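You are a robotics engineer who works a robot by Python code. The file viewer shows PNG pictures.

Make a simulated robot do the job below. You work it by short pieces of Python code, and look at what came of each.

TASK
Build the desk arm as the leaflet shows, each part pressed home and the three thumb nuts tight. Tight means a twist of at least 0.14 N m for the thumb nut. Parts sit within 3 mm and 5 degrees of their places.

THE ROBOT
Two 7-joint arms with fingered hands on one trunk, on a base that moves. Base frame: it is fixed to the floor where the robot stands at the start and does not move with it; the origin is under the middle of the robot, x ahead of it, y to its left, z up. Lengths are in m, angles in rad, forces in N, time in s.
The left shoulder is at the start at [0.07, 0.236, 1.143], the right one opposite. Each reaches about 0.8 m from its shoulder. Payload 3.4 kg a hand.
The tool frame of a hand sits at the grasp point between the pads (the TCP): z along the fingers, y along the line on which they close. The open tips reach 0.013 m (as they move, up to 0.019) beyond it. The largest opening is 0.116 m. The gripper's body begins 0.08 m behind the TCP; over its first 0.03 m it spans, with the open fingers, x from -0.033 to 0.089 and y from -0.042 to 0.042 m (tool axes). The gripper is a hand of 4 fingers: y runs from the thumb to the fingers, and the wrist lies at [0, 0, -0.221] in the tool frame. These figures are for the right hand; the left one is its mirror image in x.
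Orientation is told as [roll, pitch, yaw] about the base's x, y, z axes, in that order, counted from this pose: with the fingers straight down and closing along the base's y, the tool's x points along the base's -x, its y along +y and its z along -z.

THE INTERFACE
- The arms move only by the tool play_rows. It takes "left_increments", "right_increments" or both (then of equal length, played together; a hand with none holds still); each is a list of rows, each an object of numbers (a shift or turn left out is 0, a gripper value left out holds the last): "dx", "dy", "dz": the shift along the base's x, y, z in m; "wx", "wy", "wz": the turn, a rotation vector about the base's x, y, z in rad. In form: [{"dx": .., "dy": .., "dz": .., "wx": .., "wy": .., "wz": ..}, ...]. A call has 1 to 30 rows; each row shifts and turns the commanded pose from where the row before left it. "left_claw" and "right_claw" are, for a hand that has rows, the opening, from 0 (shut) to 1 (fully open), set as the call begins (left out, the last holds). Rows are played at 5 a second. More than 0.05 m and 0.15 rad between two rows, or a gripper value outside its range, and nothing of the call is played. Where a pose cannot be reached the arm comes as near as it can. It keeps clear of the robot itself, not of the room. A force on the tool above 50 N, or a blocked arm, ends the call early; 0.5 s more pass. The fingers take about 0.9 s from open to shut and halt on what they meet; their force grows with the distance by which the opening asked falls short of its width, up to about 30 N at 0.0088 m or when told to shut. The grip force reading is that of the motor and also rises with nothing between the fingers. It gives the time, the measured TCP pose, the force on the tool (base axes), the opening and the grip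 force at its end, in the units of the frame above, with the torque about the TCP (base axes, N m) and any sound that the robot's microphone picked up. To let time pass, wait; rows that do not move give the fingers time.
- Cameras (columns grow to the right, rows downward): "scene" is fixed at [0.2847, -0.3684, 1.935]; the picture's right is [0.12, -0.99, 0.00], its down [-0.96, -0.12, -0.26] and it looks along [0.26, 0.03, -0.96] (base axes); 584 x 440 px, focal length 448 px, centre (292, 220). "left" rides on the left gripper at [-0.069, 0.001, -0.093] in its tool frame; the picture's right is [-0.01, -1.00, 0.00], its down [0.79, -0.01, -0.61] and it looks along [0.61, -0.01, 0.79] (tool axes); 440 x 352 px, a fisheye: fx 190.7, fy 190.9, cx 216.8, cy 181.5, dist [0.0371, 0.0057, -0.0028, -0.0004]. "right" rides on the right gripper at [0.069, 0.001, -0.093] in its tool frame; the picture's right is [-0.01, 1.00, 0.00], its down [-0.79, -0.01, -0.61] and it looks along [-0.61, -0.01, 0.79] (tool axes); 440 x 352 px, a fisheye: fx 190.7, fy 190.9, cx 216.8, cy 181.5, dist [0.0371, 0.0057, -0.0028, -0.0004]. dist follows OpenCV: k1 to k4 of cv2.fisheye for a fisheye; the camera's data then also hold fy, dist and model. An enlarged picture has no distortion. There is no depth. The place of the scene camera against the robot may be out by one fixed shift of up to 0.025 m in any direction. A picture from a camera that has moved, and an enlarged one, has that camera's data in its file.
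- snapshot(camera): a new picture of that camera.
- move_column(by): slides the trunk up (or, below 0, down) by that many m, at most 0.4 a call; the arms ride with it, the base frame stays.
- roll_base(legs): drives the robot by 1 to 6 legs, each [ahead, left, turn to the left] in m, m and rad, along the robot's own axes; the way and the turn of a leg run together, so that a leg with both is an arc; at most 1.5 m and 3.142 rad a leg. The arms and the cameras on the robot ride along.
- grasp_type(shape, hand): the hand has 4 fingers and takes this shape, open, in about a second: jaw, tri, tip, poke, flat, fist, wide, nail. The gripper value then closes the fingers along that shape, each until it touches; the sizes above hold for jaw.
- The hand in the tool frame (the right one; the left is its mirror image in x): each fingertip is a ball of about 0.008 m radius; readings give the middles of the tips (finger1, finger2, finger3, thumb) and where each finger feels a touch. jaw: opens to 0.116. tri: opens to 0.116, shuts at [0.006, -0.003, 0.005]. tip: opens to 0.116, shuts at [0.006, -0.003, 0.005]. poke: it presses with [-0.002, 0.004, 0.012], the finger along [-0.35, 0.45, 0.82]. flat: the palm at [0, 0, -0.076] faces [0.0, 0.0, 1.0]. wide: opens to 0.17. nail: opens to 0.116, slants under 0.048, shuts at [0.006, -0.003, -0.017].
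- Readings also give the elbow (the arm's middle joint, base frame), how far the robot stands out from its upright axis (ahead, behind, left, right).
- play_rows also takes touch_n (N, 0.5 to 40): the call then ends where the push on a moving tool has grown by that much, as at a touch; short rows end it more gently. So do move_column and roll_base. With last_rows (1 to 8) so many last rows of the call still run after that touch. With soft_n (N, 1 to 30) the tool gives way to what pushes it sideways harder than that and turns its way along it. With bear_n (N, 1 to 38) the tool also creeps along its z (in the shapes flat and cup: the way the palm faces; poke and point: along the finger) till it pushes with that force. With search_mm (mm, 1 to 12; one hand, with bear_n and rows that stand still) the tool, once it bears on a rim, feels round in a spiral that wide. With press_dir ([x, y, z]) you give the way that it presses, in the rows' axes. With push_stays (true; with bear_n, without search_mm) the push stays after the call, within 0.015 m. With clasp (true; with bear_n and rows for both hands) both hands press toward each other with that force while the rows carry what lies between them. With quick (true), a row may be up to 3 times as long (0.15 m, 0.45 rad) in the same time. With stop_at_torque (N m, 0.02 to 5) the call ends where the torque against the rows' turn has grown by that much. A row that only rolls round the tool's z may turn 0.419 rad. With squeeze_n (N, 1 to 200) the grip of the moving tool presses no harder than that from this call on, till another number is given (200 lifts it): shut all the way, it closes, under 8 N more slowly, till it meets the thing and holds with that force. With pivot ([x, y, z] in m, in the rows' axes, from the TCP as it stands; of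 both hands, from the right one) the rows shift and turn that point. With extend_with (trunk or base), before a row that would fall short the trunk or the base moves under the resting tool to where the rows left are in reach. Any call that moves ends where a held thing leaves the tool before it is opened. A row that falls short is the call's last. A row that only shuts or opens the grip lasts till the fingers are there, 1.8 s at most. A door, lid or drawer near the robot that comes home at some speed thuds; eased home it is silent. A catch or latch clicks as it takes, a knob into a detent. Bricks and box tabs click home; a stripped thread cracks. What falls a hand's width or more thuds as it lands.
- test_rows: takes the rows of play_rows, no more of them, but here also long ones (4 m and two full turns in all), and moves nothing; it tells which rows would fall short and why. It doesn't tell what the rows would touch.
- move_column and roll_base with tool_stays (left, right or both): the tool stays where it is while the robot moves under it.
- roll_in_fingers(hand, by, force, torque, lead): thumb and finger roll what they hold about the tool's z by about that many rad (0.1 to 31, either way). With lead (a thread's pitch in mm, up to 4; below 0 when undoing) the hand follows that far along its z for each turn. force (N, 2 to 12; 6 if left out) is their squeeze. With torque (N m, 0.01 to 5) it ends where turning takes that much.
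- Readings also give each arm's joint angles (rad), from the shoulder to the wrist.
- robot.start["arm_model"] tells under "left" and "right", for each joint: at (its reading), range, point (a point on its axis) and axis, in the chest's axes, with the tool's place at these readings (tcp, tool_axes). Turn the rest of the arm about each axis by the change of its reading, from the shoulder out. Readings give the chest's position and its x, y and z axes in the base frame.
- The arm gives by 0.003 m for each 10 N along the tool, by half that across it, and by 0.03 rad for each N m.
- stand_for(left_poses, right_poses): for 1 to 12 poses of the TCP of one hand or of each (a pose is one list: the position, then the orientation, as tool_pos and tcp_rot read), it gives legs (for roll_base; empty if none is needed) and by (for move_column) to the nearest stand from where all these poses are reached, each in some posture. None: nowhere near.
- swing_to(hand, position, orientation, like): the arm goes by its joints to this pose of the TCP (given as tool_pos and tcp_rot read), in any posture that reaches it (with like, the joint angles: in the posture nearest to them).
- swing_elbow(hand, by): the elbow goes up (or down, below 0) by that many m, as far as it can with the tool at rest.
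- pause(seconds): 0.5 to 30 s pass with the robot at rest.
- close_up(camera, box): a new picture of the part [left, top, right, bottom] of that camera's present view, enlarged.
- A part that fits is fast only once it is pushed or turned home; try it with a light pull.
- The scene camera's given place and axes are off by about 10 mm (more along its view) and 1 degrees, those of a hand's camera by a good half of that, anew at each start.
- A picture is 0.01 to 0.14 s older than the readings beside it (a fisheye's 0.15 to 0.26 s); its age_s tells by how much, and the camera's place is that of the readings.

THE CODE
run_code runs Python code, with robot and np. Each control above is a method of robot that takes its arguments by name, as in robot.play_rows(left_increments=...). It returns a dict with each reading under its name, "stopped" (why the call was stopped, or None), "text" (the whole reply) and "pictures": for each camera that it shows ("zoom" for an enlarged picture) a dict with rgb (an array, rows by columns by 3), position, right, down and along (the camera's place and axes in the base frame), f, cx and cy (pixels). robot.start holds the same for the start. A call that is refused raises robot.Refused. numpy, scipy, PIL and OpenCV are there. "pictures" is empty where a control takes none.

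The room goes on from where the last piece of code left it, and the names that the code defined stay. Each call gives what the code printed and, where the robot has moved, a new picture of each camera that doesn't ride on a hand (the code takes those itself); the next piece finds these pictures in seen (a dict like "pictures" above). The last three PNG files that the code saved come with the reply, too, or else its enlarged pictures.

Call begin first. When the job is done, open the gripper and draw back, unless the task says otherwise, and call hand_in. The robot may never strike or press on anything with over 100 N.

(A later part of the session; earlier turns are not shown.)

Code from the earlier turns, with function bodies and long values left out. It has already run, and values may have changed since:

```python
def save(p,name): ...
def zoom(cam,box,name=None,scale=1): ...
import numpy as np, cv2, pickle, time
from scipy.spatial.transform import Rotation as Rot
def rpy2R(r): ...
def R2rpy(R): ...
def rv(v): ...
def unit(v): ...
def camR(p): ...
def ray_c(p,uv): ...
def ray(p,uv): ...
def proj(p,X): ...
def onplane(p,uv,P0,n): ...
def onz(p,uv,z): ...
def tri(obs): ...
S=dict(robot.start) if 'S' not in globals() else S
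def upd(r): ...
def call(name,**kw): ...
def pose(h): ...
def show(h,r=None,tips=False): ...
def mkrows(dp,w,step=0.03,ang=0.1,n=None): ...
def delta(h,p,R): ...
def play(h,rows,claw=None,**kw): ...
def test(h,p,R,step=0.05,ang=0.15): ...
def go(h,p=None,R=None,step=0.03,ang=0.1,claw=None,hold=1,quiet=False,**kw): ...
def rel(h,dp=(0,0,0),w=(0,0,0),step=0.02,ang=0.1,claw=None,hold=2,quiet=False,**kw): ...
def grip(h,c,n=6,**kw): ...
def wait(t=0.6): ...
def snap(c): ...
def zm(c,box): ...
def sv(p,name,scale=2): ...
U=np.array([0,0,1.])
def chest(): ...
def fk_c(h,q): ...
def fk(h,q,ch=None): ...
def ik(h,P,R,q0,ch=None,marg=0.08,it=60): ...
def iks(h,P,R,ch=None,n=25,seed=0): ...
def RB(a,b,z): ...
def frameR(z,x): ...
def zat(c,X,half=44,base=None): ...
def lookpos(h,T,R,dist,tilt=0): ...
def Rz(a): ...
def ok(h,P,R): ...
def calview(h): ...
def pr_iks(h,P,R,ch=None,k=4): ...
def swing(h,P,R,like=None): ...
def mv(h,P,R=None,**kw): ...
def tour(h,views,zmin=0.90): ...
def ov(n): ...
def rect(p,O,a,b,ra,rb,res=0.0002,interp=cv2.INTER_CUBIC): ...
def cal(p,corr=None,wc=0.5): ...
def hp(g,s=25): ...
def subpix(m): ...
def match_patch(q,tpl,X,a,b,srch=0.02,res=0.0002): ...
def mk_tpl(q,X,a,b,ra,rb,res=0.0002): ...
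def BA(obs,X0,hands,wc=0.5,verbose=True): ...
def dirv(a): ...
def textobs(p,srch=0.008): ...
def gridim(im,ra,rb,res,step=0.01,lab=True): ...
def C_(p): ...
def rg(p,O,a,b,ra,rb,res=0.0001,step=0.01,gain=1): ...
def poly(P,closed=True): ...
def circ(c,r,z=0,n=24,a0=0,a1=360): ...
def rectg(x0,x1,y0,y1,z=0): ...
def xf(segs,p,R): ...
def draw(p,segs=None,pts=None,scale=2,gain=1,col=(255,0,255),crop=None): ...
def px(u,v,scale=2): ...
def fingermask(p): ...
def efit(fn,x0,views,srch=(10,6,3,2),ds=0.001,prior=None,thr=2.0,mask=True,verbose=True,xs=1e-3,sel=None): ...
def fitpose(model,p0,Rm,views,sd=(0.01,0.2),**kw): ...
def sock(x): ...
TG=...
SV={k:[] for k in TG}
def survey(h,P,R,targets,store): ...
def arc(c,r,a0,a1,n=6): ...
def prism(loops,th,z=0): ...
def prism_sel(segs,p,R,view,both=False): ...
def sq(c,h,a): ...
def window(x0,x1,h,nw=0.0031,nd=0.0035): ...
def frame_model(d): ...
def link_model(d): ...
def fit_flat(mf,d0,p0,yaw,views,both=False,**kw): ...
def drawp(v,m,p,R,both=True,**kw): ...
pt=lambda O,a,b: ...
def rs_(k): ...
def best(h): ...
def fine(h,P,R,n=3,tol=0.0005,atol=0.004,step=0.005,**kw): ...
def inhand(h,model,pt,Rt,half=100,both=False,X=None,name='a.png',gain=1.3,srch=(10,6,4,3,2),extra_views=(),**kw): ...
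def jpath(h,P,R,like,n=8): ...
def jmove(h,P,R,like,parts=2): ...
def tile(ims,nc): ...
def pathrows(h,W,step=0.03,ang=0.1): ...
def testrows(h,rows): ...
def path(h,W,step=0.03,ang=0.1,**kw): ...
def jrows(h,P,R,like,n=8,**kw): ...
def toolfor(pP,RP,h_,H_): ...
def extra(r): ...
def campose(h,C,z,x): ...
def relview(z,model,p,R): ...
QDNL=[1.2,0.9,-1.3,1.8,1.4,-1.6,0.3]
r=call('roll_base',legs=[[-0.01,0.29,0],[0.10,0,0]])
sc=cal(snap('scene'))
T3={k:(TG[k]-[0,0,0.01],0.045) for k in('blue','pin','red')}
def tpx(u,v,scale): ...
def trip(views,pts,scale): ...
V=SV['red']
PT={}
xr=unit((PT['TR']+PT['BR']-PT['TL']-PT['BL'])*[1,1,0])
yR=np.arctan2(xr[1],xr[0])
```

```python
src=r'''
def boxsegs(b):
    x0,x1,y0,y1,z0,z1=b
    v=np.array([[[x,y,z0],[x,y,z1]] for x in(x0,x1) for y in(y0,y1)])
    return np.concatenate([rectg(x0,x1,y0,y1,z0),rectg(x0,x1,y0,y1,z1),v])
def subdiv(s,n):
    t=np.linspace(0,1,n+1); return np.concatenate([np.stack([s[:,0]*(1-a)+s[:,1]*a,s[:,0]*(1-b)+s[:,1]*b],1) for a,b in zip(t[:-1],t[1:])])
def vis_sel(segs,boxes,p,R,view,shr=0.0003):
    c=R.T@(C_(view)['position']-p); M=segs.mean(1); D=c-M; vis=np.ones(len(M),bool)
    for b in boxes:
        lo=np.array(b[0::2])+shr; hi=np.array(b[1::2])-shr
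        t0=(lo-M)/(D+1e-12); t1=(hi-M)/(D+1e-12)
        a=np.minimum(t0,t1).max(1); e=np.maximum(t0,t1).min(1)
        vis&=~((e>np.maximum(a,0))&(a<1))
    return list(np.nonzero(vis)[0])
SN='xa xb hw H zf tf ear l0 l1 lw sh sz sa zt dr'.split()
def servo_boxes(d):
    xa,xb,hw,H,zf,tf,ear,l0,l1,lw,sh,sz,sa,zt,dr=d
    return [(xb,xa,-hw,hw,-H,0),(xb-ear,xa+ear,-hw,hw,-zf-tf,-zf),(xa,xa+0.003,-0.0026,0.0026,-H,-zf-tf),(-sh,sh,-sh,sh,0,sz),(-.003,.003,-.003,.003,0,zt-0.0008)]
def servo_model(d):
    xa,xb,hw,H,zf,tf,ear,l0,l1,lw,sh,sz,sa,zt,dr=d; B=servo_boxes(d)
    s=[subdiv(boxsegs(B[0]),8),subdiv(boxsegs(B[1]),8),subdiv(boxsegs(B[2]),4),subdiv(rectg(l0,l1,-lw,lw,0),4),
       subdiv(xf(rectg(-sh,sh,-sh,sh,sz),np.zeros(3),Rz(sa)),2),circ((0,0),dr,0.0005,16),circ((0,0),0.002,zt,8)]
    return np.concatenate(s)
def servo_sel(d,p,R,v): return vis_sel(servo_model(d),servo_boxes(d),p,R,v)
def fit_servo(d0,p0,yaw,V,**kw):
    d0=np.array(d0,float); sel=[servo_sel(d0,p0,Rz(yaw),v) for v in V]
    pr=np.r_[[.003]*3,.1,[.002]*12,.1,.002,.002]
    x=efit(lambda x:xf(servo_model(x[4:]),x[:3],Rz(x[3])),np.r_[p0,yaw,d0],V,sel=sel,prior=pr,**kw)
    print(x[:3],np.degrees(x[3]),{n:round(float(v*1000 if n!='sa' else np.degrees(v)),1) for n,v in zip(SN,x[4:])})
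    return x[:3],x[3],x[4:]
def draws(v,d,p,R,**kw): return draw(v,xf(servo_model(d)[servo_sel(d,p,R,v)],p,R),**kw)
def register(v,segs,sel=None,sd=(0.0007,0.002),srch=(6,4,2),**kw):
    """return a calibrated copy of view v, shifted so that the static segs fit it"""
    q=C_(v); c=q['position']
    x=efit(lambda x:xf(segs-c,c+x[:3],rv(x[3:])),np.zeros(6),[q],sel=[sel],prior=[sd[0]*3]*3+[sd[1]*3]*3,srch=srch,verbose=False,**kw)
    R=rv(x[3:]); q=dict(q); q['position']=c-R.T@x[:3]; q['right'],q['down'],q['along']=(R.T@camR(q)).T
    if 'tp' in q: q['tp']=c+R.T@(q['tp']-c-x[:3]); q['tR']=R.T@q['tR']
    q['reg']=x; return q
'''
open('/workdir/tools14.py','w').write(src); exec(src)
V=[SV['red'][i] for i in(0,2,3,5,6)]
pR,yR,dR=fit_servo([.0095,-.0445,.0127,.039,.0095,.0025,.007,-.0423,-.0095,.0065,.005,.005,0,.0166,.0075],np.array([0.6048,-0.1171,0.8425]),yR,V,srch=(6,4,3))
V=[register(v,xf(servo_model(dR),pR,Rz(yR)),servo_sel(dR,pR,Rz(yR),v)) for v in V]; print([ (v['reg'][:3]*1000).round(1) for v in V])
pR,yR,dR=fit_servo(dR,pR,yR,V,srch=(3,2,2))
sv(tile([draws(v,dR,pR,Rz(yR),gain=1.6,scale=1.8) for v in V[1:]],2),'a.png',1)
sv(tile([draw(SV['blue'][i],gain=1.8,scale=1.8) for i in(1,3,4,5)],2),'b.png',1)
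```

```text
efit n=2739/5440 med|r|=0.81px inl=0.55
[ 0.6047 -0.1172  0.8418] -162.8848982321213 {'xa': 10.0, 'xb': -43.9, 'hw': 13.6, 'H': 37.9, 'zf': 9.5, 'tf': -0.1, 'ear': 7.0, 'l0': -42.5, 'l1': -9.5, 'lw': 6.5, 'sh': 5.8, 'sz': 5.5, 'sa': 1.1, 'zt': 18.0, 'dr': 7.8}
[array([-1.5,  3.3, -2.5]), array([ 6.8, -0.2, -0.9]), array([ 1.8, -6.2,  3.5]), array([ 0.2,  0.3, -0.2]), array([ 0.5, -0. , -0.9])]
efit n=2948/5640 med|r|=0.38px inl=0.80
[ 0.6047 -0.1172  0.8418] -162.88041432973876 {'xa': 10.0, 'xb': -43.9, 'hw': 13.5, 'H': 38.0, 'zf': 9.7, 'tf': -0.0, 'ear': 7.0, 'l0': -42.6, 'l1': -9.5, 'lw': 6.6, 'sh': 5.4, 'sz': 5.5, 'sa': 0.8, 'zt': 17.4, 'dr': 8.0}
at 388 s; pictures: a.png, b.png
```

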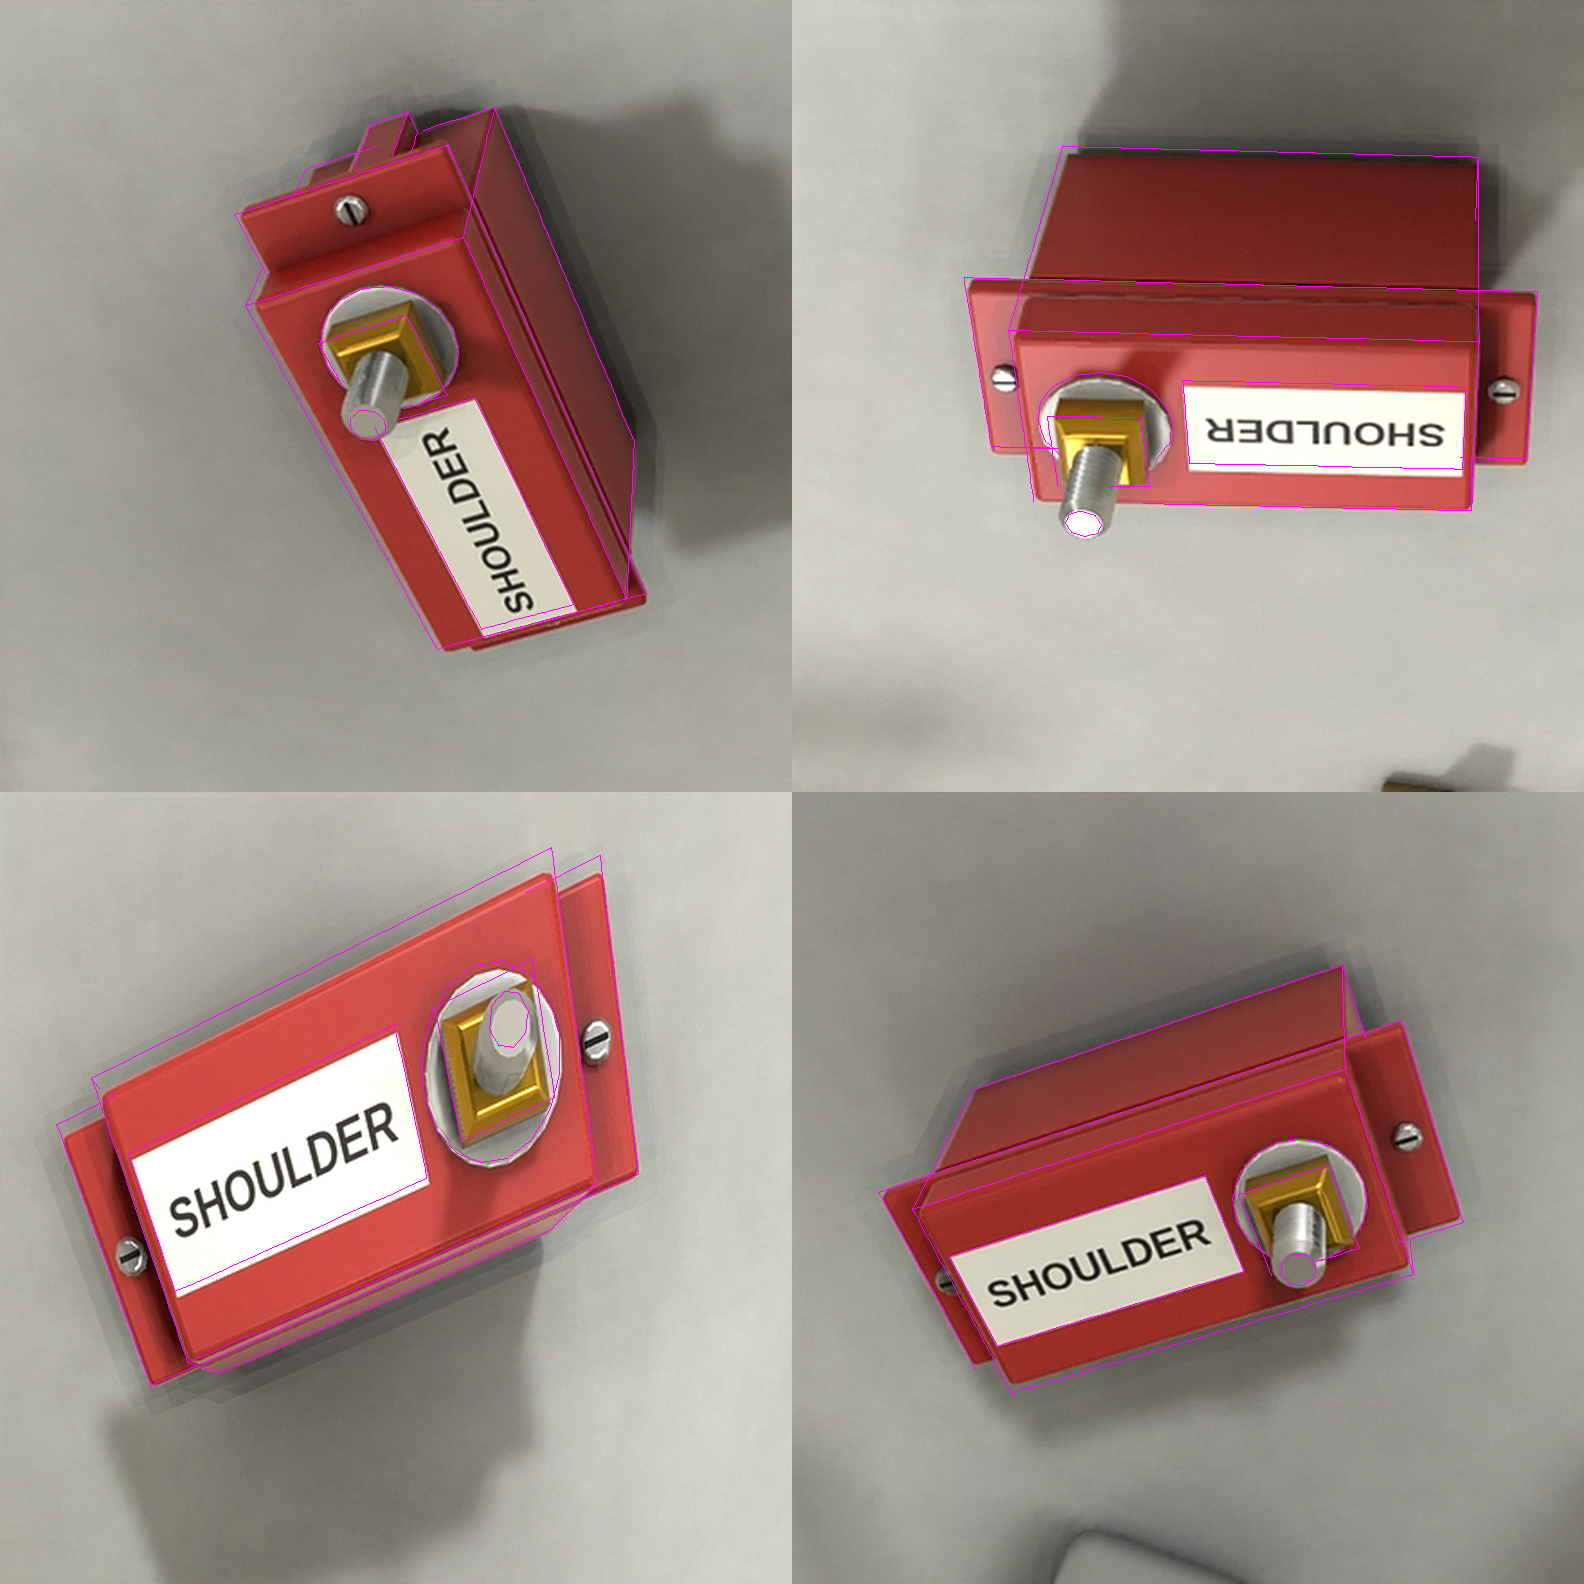

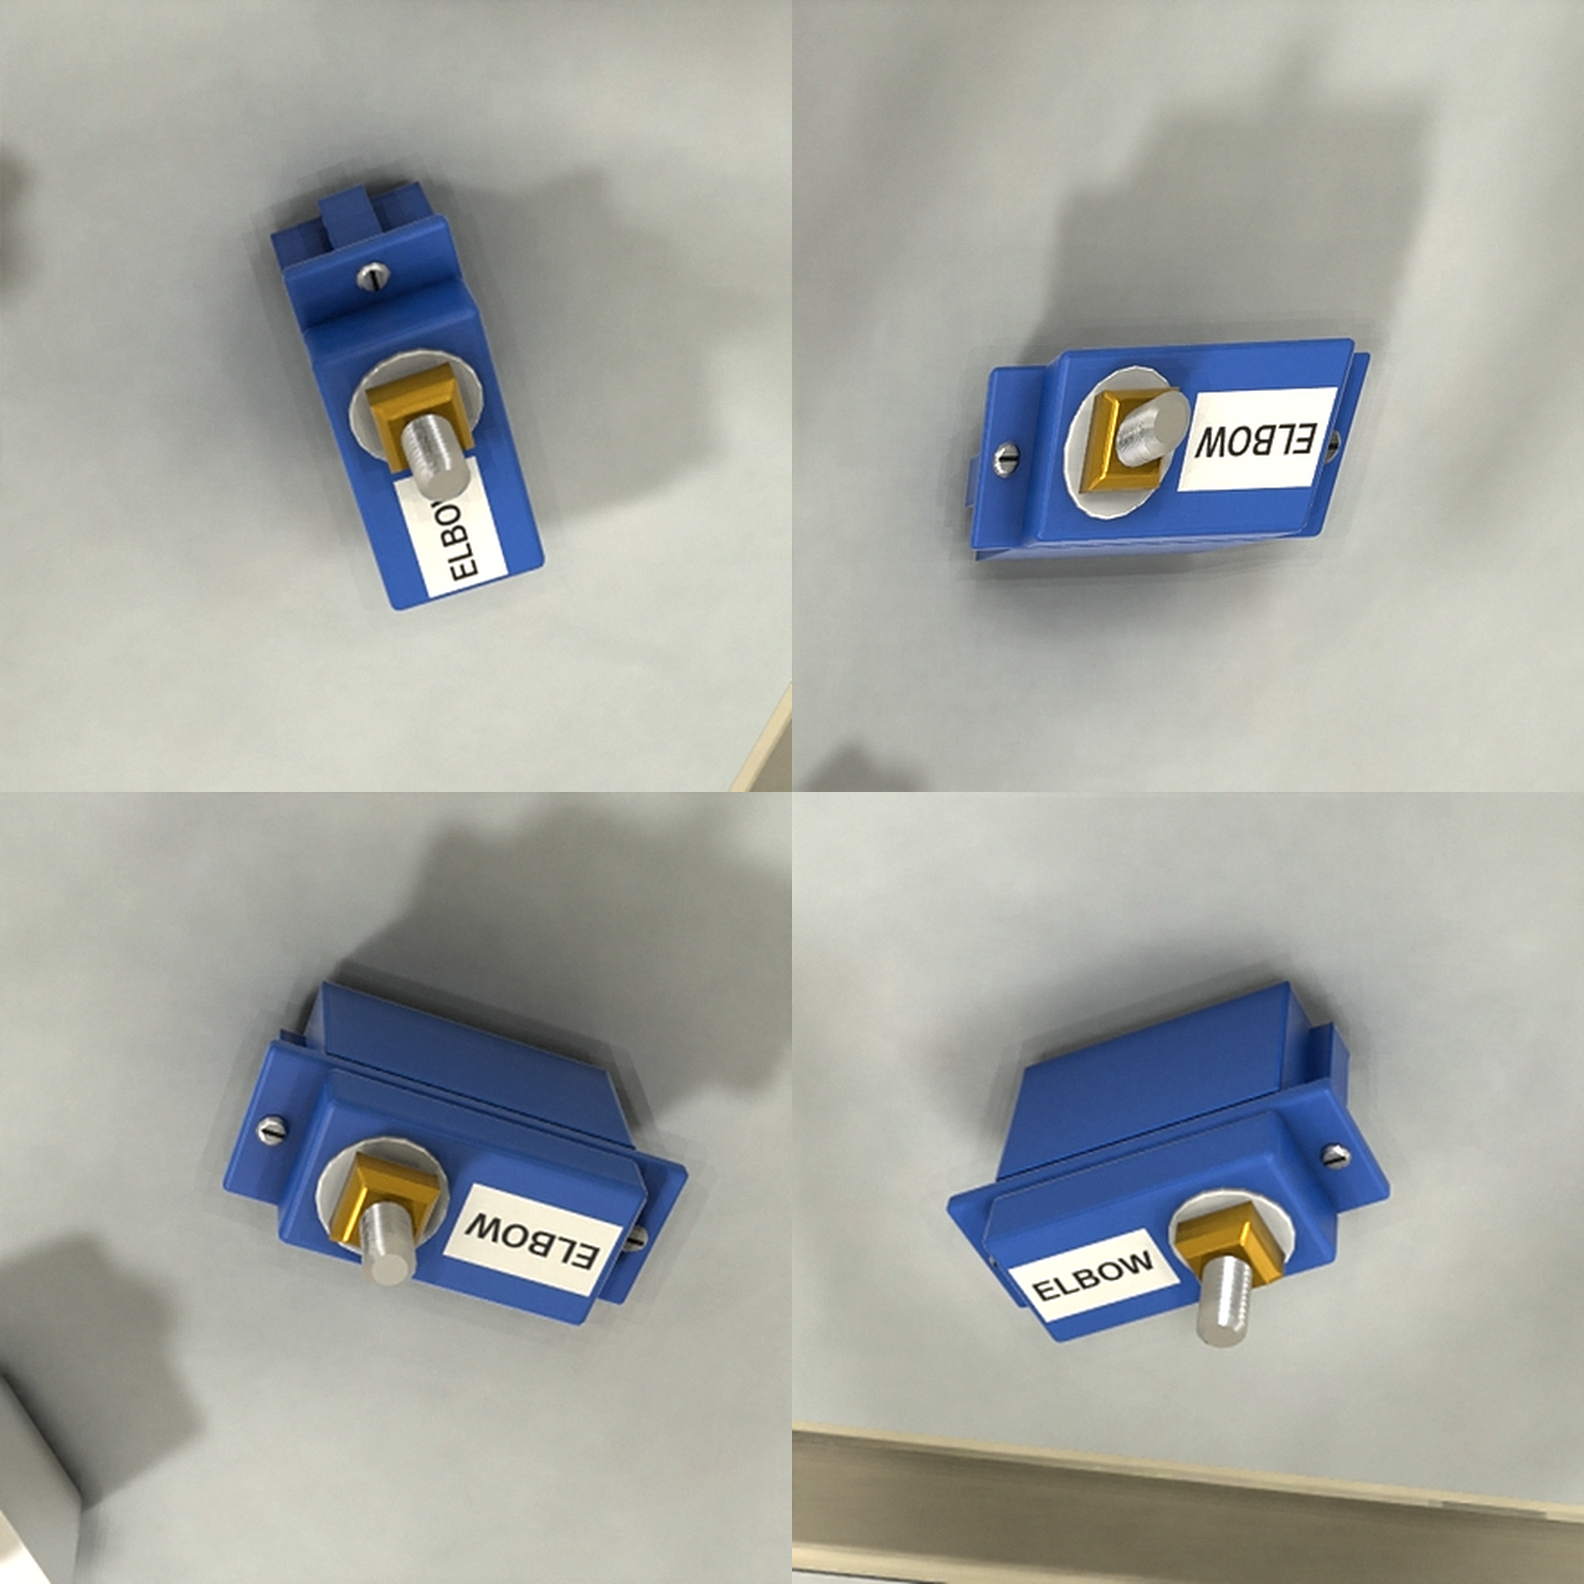

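```python
src=open('/workdir/tools8.py').read()
a=src.index('def efit'); b=src.index('def fitpose')
e=src[a:b].replace("sel=None):","sel=None,feat=None):")
e=e.replace("G=[cv2.GaussianBlur(np.asarray(p['rgb']).astype(np.float32),(0,0),0.8) for p in views]","G=[cv2.GaussianBlur((feat or (lambda a:a))(np.asarray(p['rgb']).astype(np.float32)),(0,0),0.8) for p in views]")
e=e.replace("        s=least_squares(res,x,loss='cauchy',f_scale=max(0.7,w/4),x_scale=xs); x=s.x",
"""        n=sum(g.sum() for g,_,_ in ob); fs=max(0.7,w/4)
        def res2(x):
            r=res(x); r[:n]=np.sign(r[:n])*fs*np.sqrt(np.log1p((r[:n]/fs)**2)); return r
        s=least_squares(res2,x,x_scale=xs,max_nfev=30); x=s.x; s.fun=res(x)""")
src=e+r'''
def chroma(a):
    m=a.mean(2,keepdims=True); return (a-m)/(m+15)*60
def hits(M,c,boxes,shr=0):
    D=M-c; h=np.zeros(len(M),bool)
    for b in boxes:
        lo=np.array(b[0::2])+shr; hi=np.array(b[1::2])-shr
        t0=(lo-c)/(D+1e-12); t1=(hi-c)/(D+1e-12); h|=np.maximum(t0,t1).min(1)>np.minimum(t0,t1).max(1)
    return h
def servo_sel(d,p,R,v):
    s=servo_model(d); B=servo_boxes(d); vis=np.zeros(len(s),bool); vis[vis_sel(s,B,p,R,v)]=True
    c=R.T@(C_(v)['position']-p); M=s.mean(1); o=np.cross(s[:,1]-s[:,0],M-c); o/=np.linalg.norm(o,axis=1)[:,None]
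    sil=hits(M+o*3e-4,c,B)!=hits(M-o*3e-4,c,B); n=96+96+48; k=np.arange(len(s))
    top=(c[2]>0.01)&(((k>=n)&(k<n+16))|((k>=n+24)&(k<n+40)))
    return list(np.nonzero(vis&((sil&(k<n))|top))[0])
def fit_servo(d0,p0,yaw,V,**kw):
    d0=np.array(d0,float); sel=[servo_sel(d0,p0,Rz(yaw),v) for v in V]
    pr=np.r_[[.003]*3,.1,[.001]*12,.1,.001,.001]
    x=efit(lambda x:xf(servo_model(x[4:]),x[:3],Rz(x[3])),np.r_[p0,yaw,d0],V,sel=sel,prior=pr,feat=chroma,thr=4,**kw)
    print(x[:3],np.degrees(x[3]),{n:round(float(v*1000 if n!='sa' else np.degrees(v)),1) for n,v in zip(SN,x[4:])})
    return x[:3],x[3],x[4:]
def measure_servo(d,p,y,V):
    for it in range(2):
        W=[register(v,xf(servo_model(d),p,Rz(y)),servo_sel(d,p,Rz(y),v),feat=chroma,thr=4,srch=(10,6,3,2)) for v in V]
        m=np.mean([v['reg'][:3] for v in W],0); print([(v['reg'][:3]*1000).round(1) for v in W])
        p,y,d=fit_servo(d,p,y,W,srch=(4,3,2)); p=p+m
    W=[register(v,xf(servo_model(d),p,Rz(y)),servo_sel(d,p,Rz(y),v),feat=chroma,thr=4,srch=(10,6,3,2)) for v in V]
    return p,y,d,W
'''
open('/workdir/tools15.py','w').write(src); exec(src)
pR,yR,dR,W=measure_servo([.0095,-.0443,.0127,.0385,.0095,.002,.007,-.0423,-.0095,.0065,.005,.0055,0,.0168,.0075],np.array([0.6048,-0.1171,0.8423]),yR,[SV['red'][i] for i in(0,2,3,5,6)])
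ims=[draws(v,dR,pR,Rz(yR),gain=1.6,scale=1.2) for v in W[1:4]]
V=SV['blue']; PT={}
for n,d in dict(TL={1:(430,597),3:(1312,487),4:(590,1296),5:(1009,1270)},TR={1:(393,483),3:(1177,491),4:(443,1252),5:(1147,1230)},BR={1:(477,457),3:(1196,393),4:(473,1185),5:(1180,1280)},BL={1:(508,573),3:(1337,387),4:(629,1229),5:(1048,1322)},
  tip={1:(446,482),3:(1170,421),4:(388,1268),5:(1221,1332)},fU={1:(284,270),3:(973,547),4:(223,1189),5:(1327,1079)},fD={1:(443,215),3:(993,368),4:(273,1041),5:(1390,1196)},
  bU={1:(271,235),3:(977,560),5:(1288,982)},bD={1:(418,181),4:(324,982)},tU={1:(394,610),4:(583,1326),3:(1303,532)},tD={1:(545,565),3:(1354,339),5:(1057,1342)}).items():
    PT[n],e=trip(V,d,1.8)
xr=unit((PT['TR']+PT['BR']-PT['TL']-PT['BL'])*[1,1,0]); yB=np.arctan2(xr[1],xr[0]); pB=np.array([PT['tip'][0],PT['tip'][1],PT['TL'][2]]); print(pB,np.degrees(yB))
for n in PT: print(n,(Rz(yB).T@(PT[n]-pB)*1000).round(1))
sv(tile(ims,3),'a.png',1)
```

```text
[array([-0.6,  1.3, -0.3]), array([ 0.6, -0.5, -0.5]), array([ 0. , -1.9, -0.6]), array([ 0.1, -0.1,  0.3]), array([-0.4,  0.9, -1.1])]
efit n=2066/5460 med|r|=0.35px inl=0.87
[ 0.6051 -0.117   0.8425] -162.85453097065516 {'xa': 9.8, 'xb': -43.9, 'hw': 12.6, 'H': 39.8, 'zf': 9.6, 'tf': 2.0, 'ear': 7.0, 'l0': -42.6, 'l1': -9.5, 'lw': 6.6, 'sh': 5.0, 'sz': 5.5, 'sa': 0.0, 'zt': 16.8, 'dr': 7.9}
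[array([-0.2,  0.7, -0.8]), array([ 0.6, -0.7, -0.8]), array([ 0.1, -1.8,  0.2]), array([-0. , -0.3,  0.6]), array([-0.2,  0.4, -0.5])]
efit n=2150/5620 med|r|=0.28px inl=0.89
[ 0.6051 -0.117   0.8422] -162.85849635568132 {'xa': 9.8, 'xb': -43.9, 'hw': 12.7, 'H': 39.9, 'zf': 9.6, 'tf': 2.0, 'ear': 6.9, 'l0': -42.5, 'l1': -9.4, 'lw': 6.6, 'sh': 5.0, 'sz': 5.5, 'sa': 0.0, 'zt': 16.8, 'dr': 7.9}
[0.6486 0.081  0.8381] -159.0619482882391
TL [-28.4   5.    0. ]
TR [-9.3  4.9  0.2]
BR [-9.4 -4.9  0.1]
BL [-28.5  -5.   -0. ]
tip [ 0.   0.  16.3]
fU [ 16.6   9.8 -10.8]
fD [ 16.6  -9.9 -10.3]
bU [ 10.6  10.4 -32.3]
bD [  8.8  -9.6 -36.8]
tU [-31.   10.4  -3.6]
tD [-28.2  -8.7   0.9]
at 388 s; pictures: a.png
```

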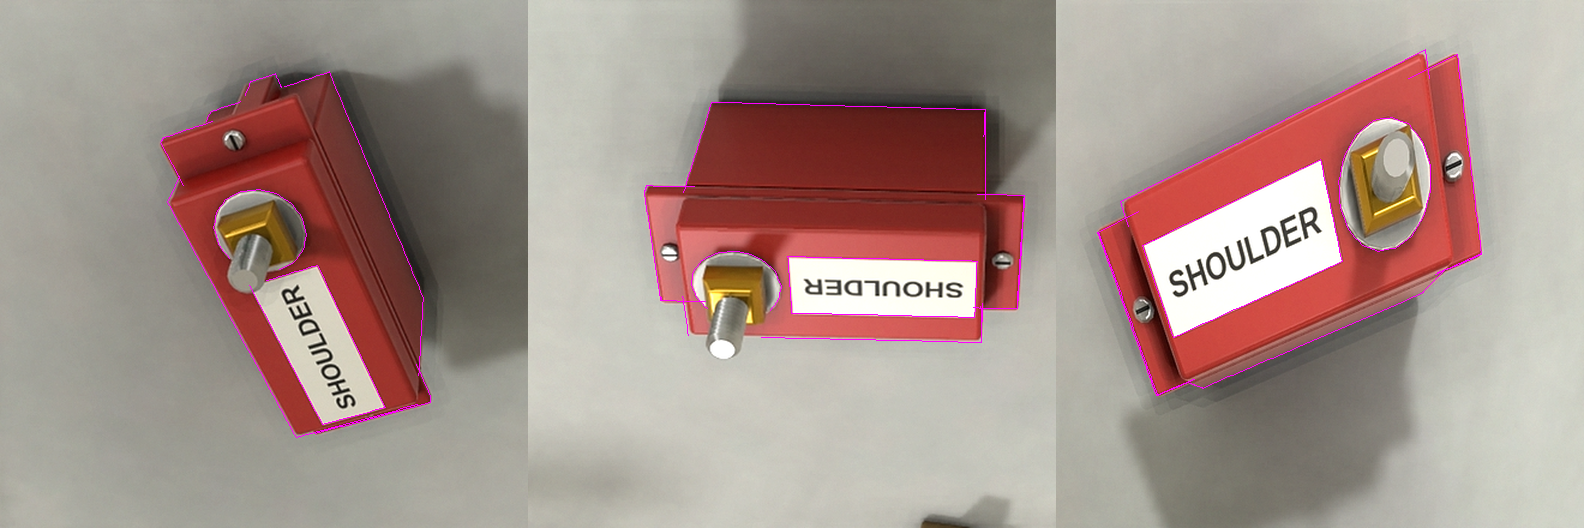

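```python
pB,yB,dB,W=measure_servo([.0098,-.0299,.0098,.0355,.0096,.002,.0069,-.0285,-.0094,.005,.005,.0055,0,.0168,.0079],pB,yB,[SV['blue'][i] for i in(0,1,3,4,5,6)])
ims=[draws(v,dB,pB,Rz(yB),gain=1.8,scale=1.2) for v in W[1:4]]
src=r'''
def cyl(r,z0,z1,n=24,a=0):
    t=a+np.arange(n)*2*np.pi/n; P=np.c_[r*np.cos(t),r*np.sin(t),0*t]
    return np.concatenate([poly(P+[0,0,z1]),poly(P+[0,0,z0]),np.stack([P+[0,0,z0],P+[0,0,z1]],1)])
def cyl_sel(s,p,R,v,top=True,bot=True):
    n=len(s)//3; c=R.T@(C_(v)['position']-p); m=s[:n].mean(1); nn=m*[1,1,0]
    f=((c-m)*nn).sum(1)>0; ft=c[2]>s[0,0,2]; fb=c[2]<s[n,0,2]
    return [i for i in range(n) if top and f[i]!=ft]+[n+i for i in range(n) if bot and f[i]!=fb]+[2*n+i for i in range(n) if f[i]!=f[i-1]]
'''
open('/workdir/tools16.py','w').write(src); exec(src)
V=SV['pin']; p0=np.array([0.6367,-0.0133,0.8431]); m0=cyl(.009,-.012,0)
sel=[cyl_sel(m0,p0,np.eye(3),v) for v in V]
x=efit(lambda x:xf(cyl(x[3],-x[4],0),x[:3],np.eye(3)),np.r_[p0,.009,.012],V,sel=sel,feat=chroma,thr=4,srch=(12,8,5,4)); print(x)
pP=x[:3]; dP=x[3:]; m0=cyl(dP[0],-dP[1],0)
ims+=[draw(V[i],xf(m0[sel[i]],pP,np.eye(3)),gain=1.5,scale=1.2) for i in(0,4,6)]
sv(tile(ims,3),'a.png',1)
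```

```text
[array([ 0.3,  1.5, -3. ]), array([-0. ,  0.5, -0.9]), array([ 0.2, -0.5, -1. ]), array([ 0.5,  0.8, -1.7]), array([ 0.2,  1.2, -1.6]), array([ 0.1,  1.6, -2.2])]
efit n=1650/5160 med|r|=0.35px inl=0.85
[0.6486 0.0811 0.8379] -159.09920442730075 {'xa': 9.6, 'xb': -29.7, 'hw': 9.8, 'H': 35.0, 'zf': 9.4, 'tf': 2.2, 'ear': 7.0, 'l0': -28.7, 'l1': -9.5, 'lw': 5.1, 'sh': 5.0, 'sz': 5.5, 'sa': 0.0, 'zt': 16.8, 'dr': 8.0}
[array([-0.1,  0.9, -1.3]), array([0. , 0.1, 0.2]), array([-0. , -1. ,  0.4]), array([ 0.3, -0.5,  0.3]), array([-0.3,  0.7,  0.3]), array([-0.2,  0.4, -0.3])]
efit n=1659/5184 med|r|=0.33px inl=0.85
[0.6488 0.0819 0.8362] -159.13290106916784 {'xa': 9.7, 'xb': -29.7, 'hw': 9.8, 'H': 34.9, 'zf': 9.3, 'tf': 2.2, 'ear': 7.0, 'l0': -28.7, 'l1': -9.5, 'lw': 5.1, 'sh': 5.0, 'sz': 5.5, 'sa': 0.0, 'zt': 16.8, 'dr': 8.0}
efit n=425/2688 med|r|=1.08px inl=0.47
[ 0.6363 -0.0128  0.8432  0.0087  0.0103]
at 388 s; pictures: a.png
```

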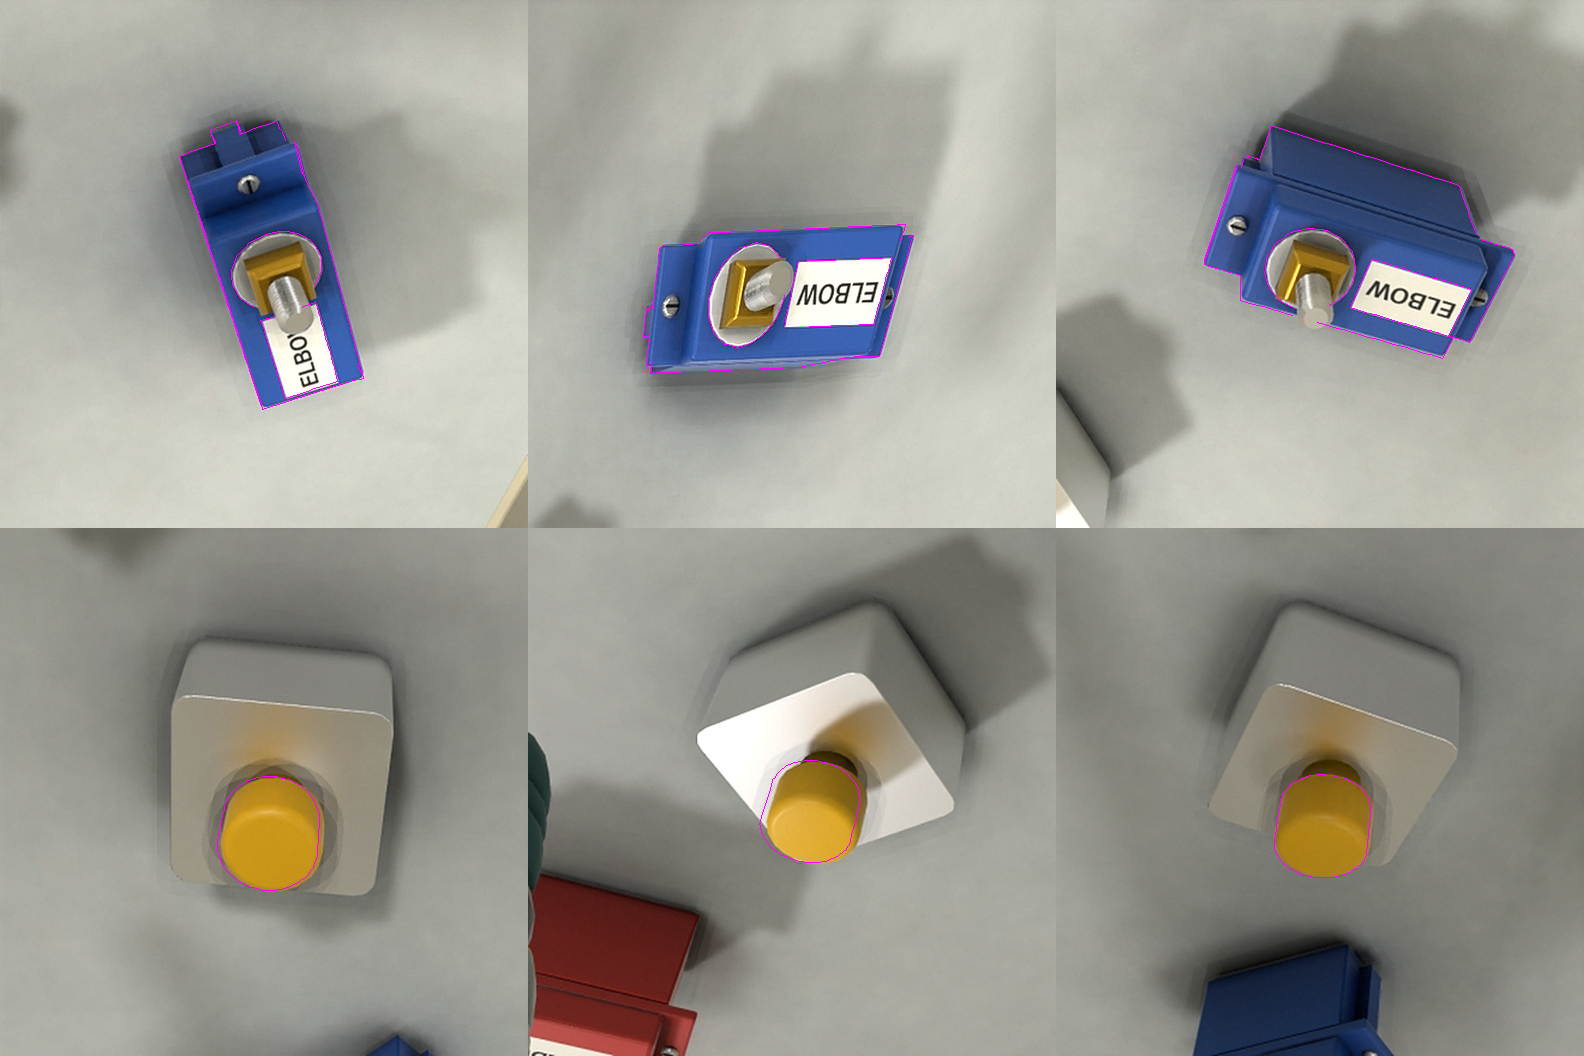

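```python
def Ry(a): return rv([0,a,0])
def Rx(a): return rv([a,0,0])
t8=np.radians(8)
Rg=frameR(-U,-dirv(-100))@Ry(t8); print(Rg@[-np.sin(t8),0,np.cos(t8)])
PAIR={'left':np.array([0.019,0,0.0045]),'right':np.array([-0.019,0,0.0045])}
Pg=pP-0.0052*U-Rg@PAIR['left']
mv('left',Pg+0.07*U,Rg,claw=0.3); mv('left',Pg+0.02*U,Rg,step=0.01,hold=3)
z=zat('left',pP,45); m0=cyl(dP[0],-dP[1],0); 
tp,tR=best('left'); print((Pg+0.02*U-tp)*1000)
sv(draw(z,xf(m0,pP,np.eye(3)),pts=[tp+tR@np.array(t) for t in S['left_fingertips']],gain=1.5),'a.png',1)
```

```text
[ 0.  0. -1.]
left p=[0.6322, -0.0308, 0.9132] rpy=[-0.002, 0.136, -1.768] F=[0.4, 0.6, 0.3] M=[0.0, 0.0, 0.0] w=0.036 g=0.0
   err [ 0.2355 -1.0963 -3.3817] [ 0.1815 -0.1521 -0.0479]
left p=[0.6334, -0.0341, 0.8575] rpy=[0.001, 0.146, -1.768] F=[0.32, -0.26, -0.11] M=[-0.01, -0.02, 0.0] w=0.0348 g=0.2
   err [-0.9645  2.2037  2.3183] [-0.347   0.1273 -0.024 ]
[-0.6264  1.7245  2.4808]
at 392 s; pictures: scene, a.png
```

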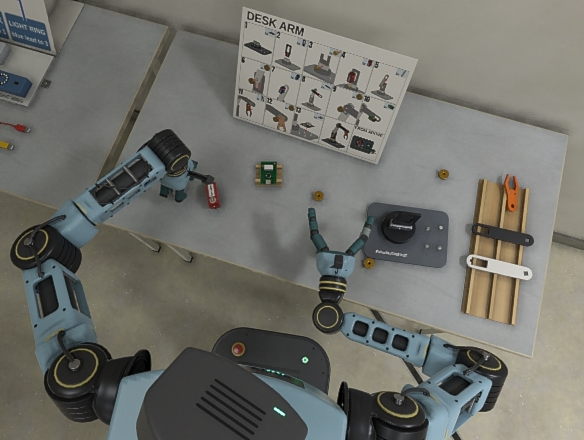

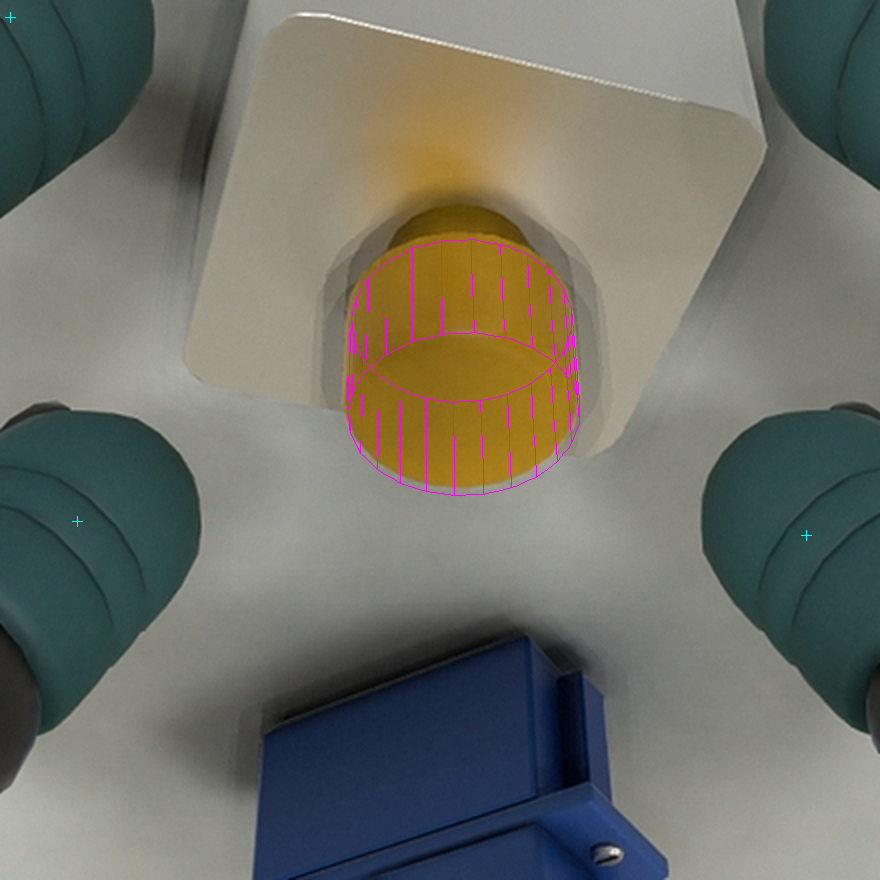

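```python
src=r'''
def go(h,p=None,R=None,step=0.03,ang=0.1,claw=None,hold=3,quiet=False,**kw):
    p0,Rc=best(h)
    dp=np.zeros(3) if p is None else np.array(p)-p0; w=np.zeros(3) if R is None else Rot.from_matrix(R@Rc.T).as_rotvec()
    r=play(h,mkrows(dp,w,step,ang)+[{}]*hold,claw,**kw)
    e=delta(h,p,R)
    if not quiet or r['stopped'] or np.linalg.norm(e[0])>0.004 or np.linalg.norm(e[1])>0.03:
        print(h,'at',S[h+'_tool_pos'],'err',(e[0]*1000).round(1),np.degrees(e[1]).round(1),'F',S.get(h+'_mean force'),'w',S[h+'_gripper_width'],*extra(r))
    return r
'''
open('/workdir/tools17.py','w').write(src); exec(src)
go('left',Pg+0.004*U,Rg,step=0.005,touch_n=4)
fine('left',Pg,Rg,n=3,tol=0.0007,touch_n=4)
grip('left',0.09,n=6,squeeze_n=20); print(S.get('left_touch'))
for i in range(3): rel('left',[0,0,0.012],step=0.003,touch_n=8)
print(S.get('left_touch'))
z=zat('left',pP+0.025*U,45); sv(draw(z,gain=1.5),'a.png',1)
sv(zat('right',pP+0.025*U,37),'b.png')
```

```text
left at [0.6329, -0.031, 0.8443] err [-0.5 -0.9 -0.5] [ 0.2  0.1 -0.1] F [0.34, 0.28, 0.01] w 0.0348
fine err mm [-0.61 -0.4   0.3 ] deg [ 0.15  0.1  -0.1 ] F [-0.23, -0.36, -0.17]
left p=[0.6334, -0.0312, 0.8395] rpy=[0.001, 0.137, -1.768] F=[0.07, 0.06, -0.13] M=[-0.02, -0.01, 0.01] w=0.013 g=8.4
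   tips=[[-0.0192, 0.0055, 0.0004], [0.0201, 0.0142, 0.0038], [0.0194, -0.0139, 0.0037], [-0.019, -0.0083, 0.0019]]
[None, [0.0192, 0.0093, 0.0037], [0.018, -0.0089, 0.0041], None]
left p=[0.6328, -0.0311, 0.8488] rpy=[0.001, 0.137, -1.768] F=[-0.19, 0.07, -0.3] M=[-0.04, 0.03, 0.03] w=0.0102 g=0.1
left p=[0.6322, -0.0305, 0.8612] rpy=[0.001, 0.137, -1.768] F=[-0.11, 0.11, 0.05] M=[0.03, -0.04, 0.03] w=0.01 g=0.1
left p=[0.6333, -0.0307, 0.8749] rpy=[0.001, 0.137, -1.768] F=[-0.12, 0.16, 0.24] M=[-0.01, 0.0, 0.01] w=0.0099 g=0.2
[None, [0.0193, 0.0088, 0.006], [0.0181, -0.0085, 0.0046], None]
at 403 s; pictures: scene, a.png, b.png
```

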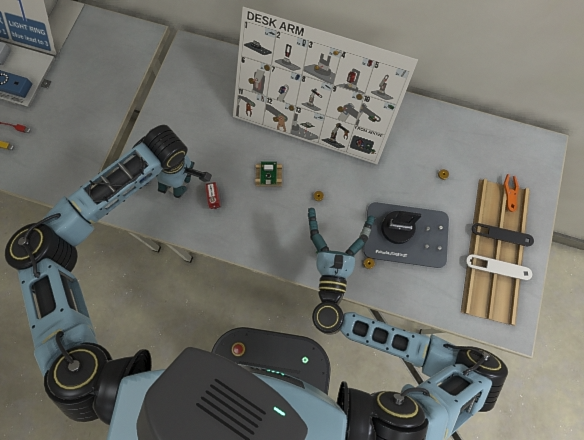

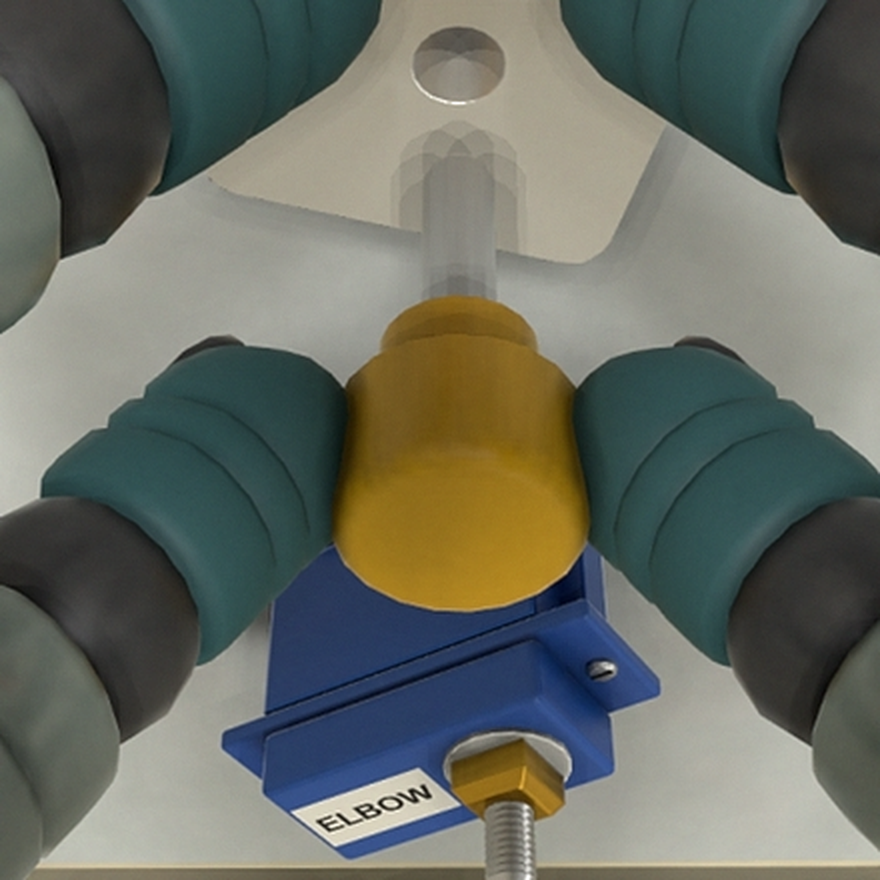

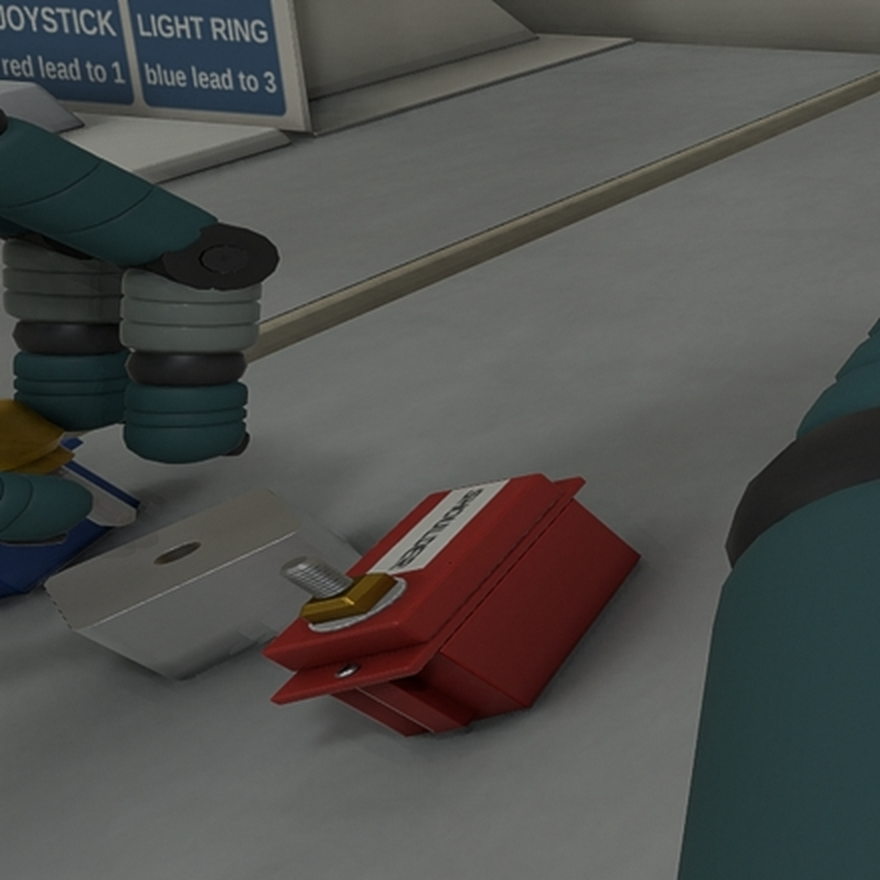

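```python
show('left',tips=True)
grip('left',0.04,n=5,squeeze_n=15); print(S.get('left_touch'))
grip('left',0.0,n=6,squeeze_n=15); print(S.get('left_touch'))
wait(1.0); show('left',tips=True)
z=zat('left',pP+0.03*U,55); sv(draw(z,gain=1.5),'a.png',1)
```

```text
left p=[0.6333, -0.0307, 0.8749] rpy=[0.001, 0.137, -1.768] F=[-0.12, 0.16, 0.24] M=[-0.01, 0.0, 0.01] w=0.0099 g=0.2
   tips=[[-0.0184, 0.0126, 0.0051], [0.0188, 0.0157, 0.0056], [0.0189, -0.0139, 0.0045], [-0.0195, -0.013, 0.0043]]
left p=[0.6333, -0.0307, 0.8748] rpy=[0.001, 0.137, -1.768] F=[-0.06, 0.01, -0.08] M=[0.01, 0.0, 0.0] w=0.0094 g=15.1
   tips=[[-0.0187, 0.004, 0.0012], [0.018, 0.0139, 0.005], [0.0189, -0.0139, 0.0045], [-0.0189, -0.0063, 0.0017]]
[None, [0.0192, 0.009, 0.0049], [0.0176, -0.0089, 0.006], None]
left p=[0.6333, -0.0307, 0.8748] rpy=[0.001, 0.137, -1.768] F=[0.04, -0.01, -0.18] M=[-0.03, -0.03, 0.02] w=0.0093 g=14.8
   tips=[[-0.0187, 0.004, 0.0012], [0.018, 0.0139, 0.005], [0.0189, -0.0139, 0.0045], [-0.0189, -0.0063, 0.0017]]
[None, [0.0193, 0.0089, 0.005], [0.0184, -0.0089, 0.005], None]
left p=[0.6333, -0.0307, 0.8748] rpy=[0.001, 0.137, -1.768] F=[-0.11, -0.09, -0.04] M=[0.01, 0.02, 0.01] w=0.0093 g=14.8
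   tips=[[-0.0187, 0.004, 0.0012], [0.018, 0.0139, 0.005], [0.0189, -0.0139, 0.0045], [-0.0189, -0.0063, 0.0017]]
at 417 s; pictures: scene, a.png
```

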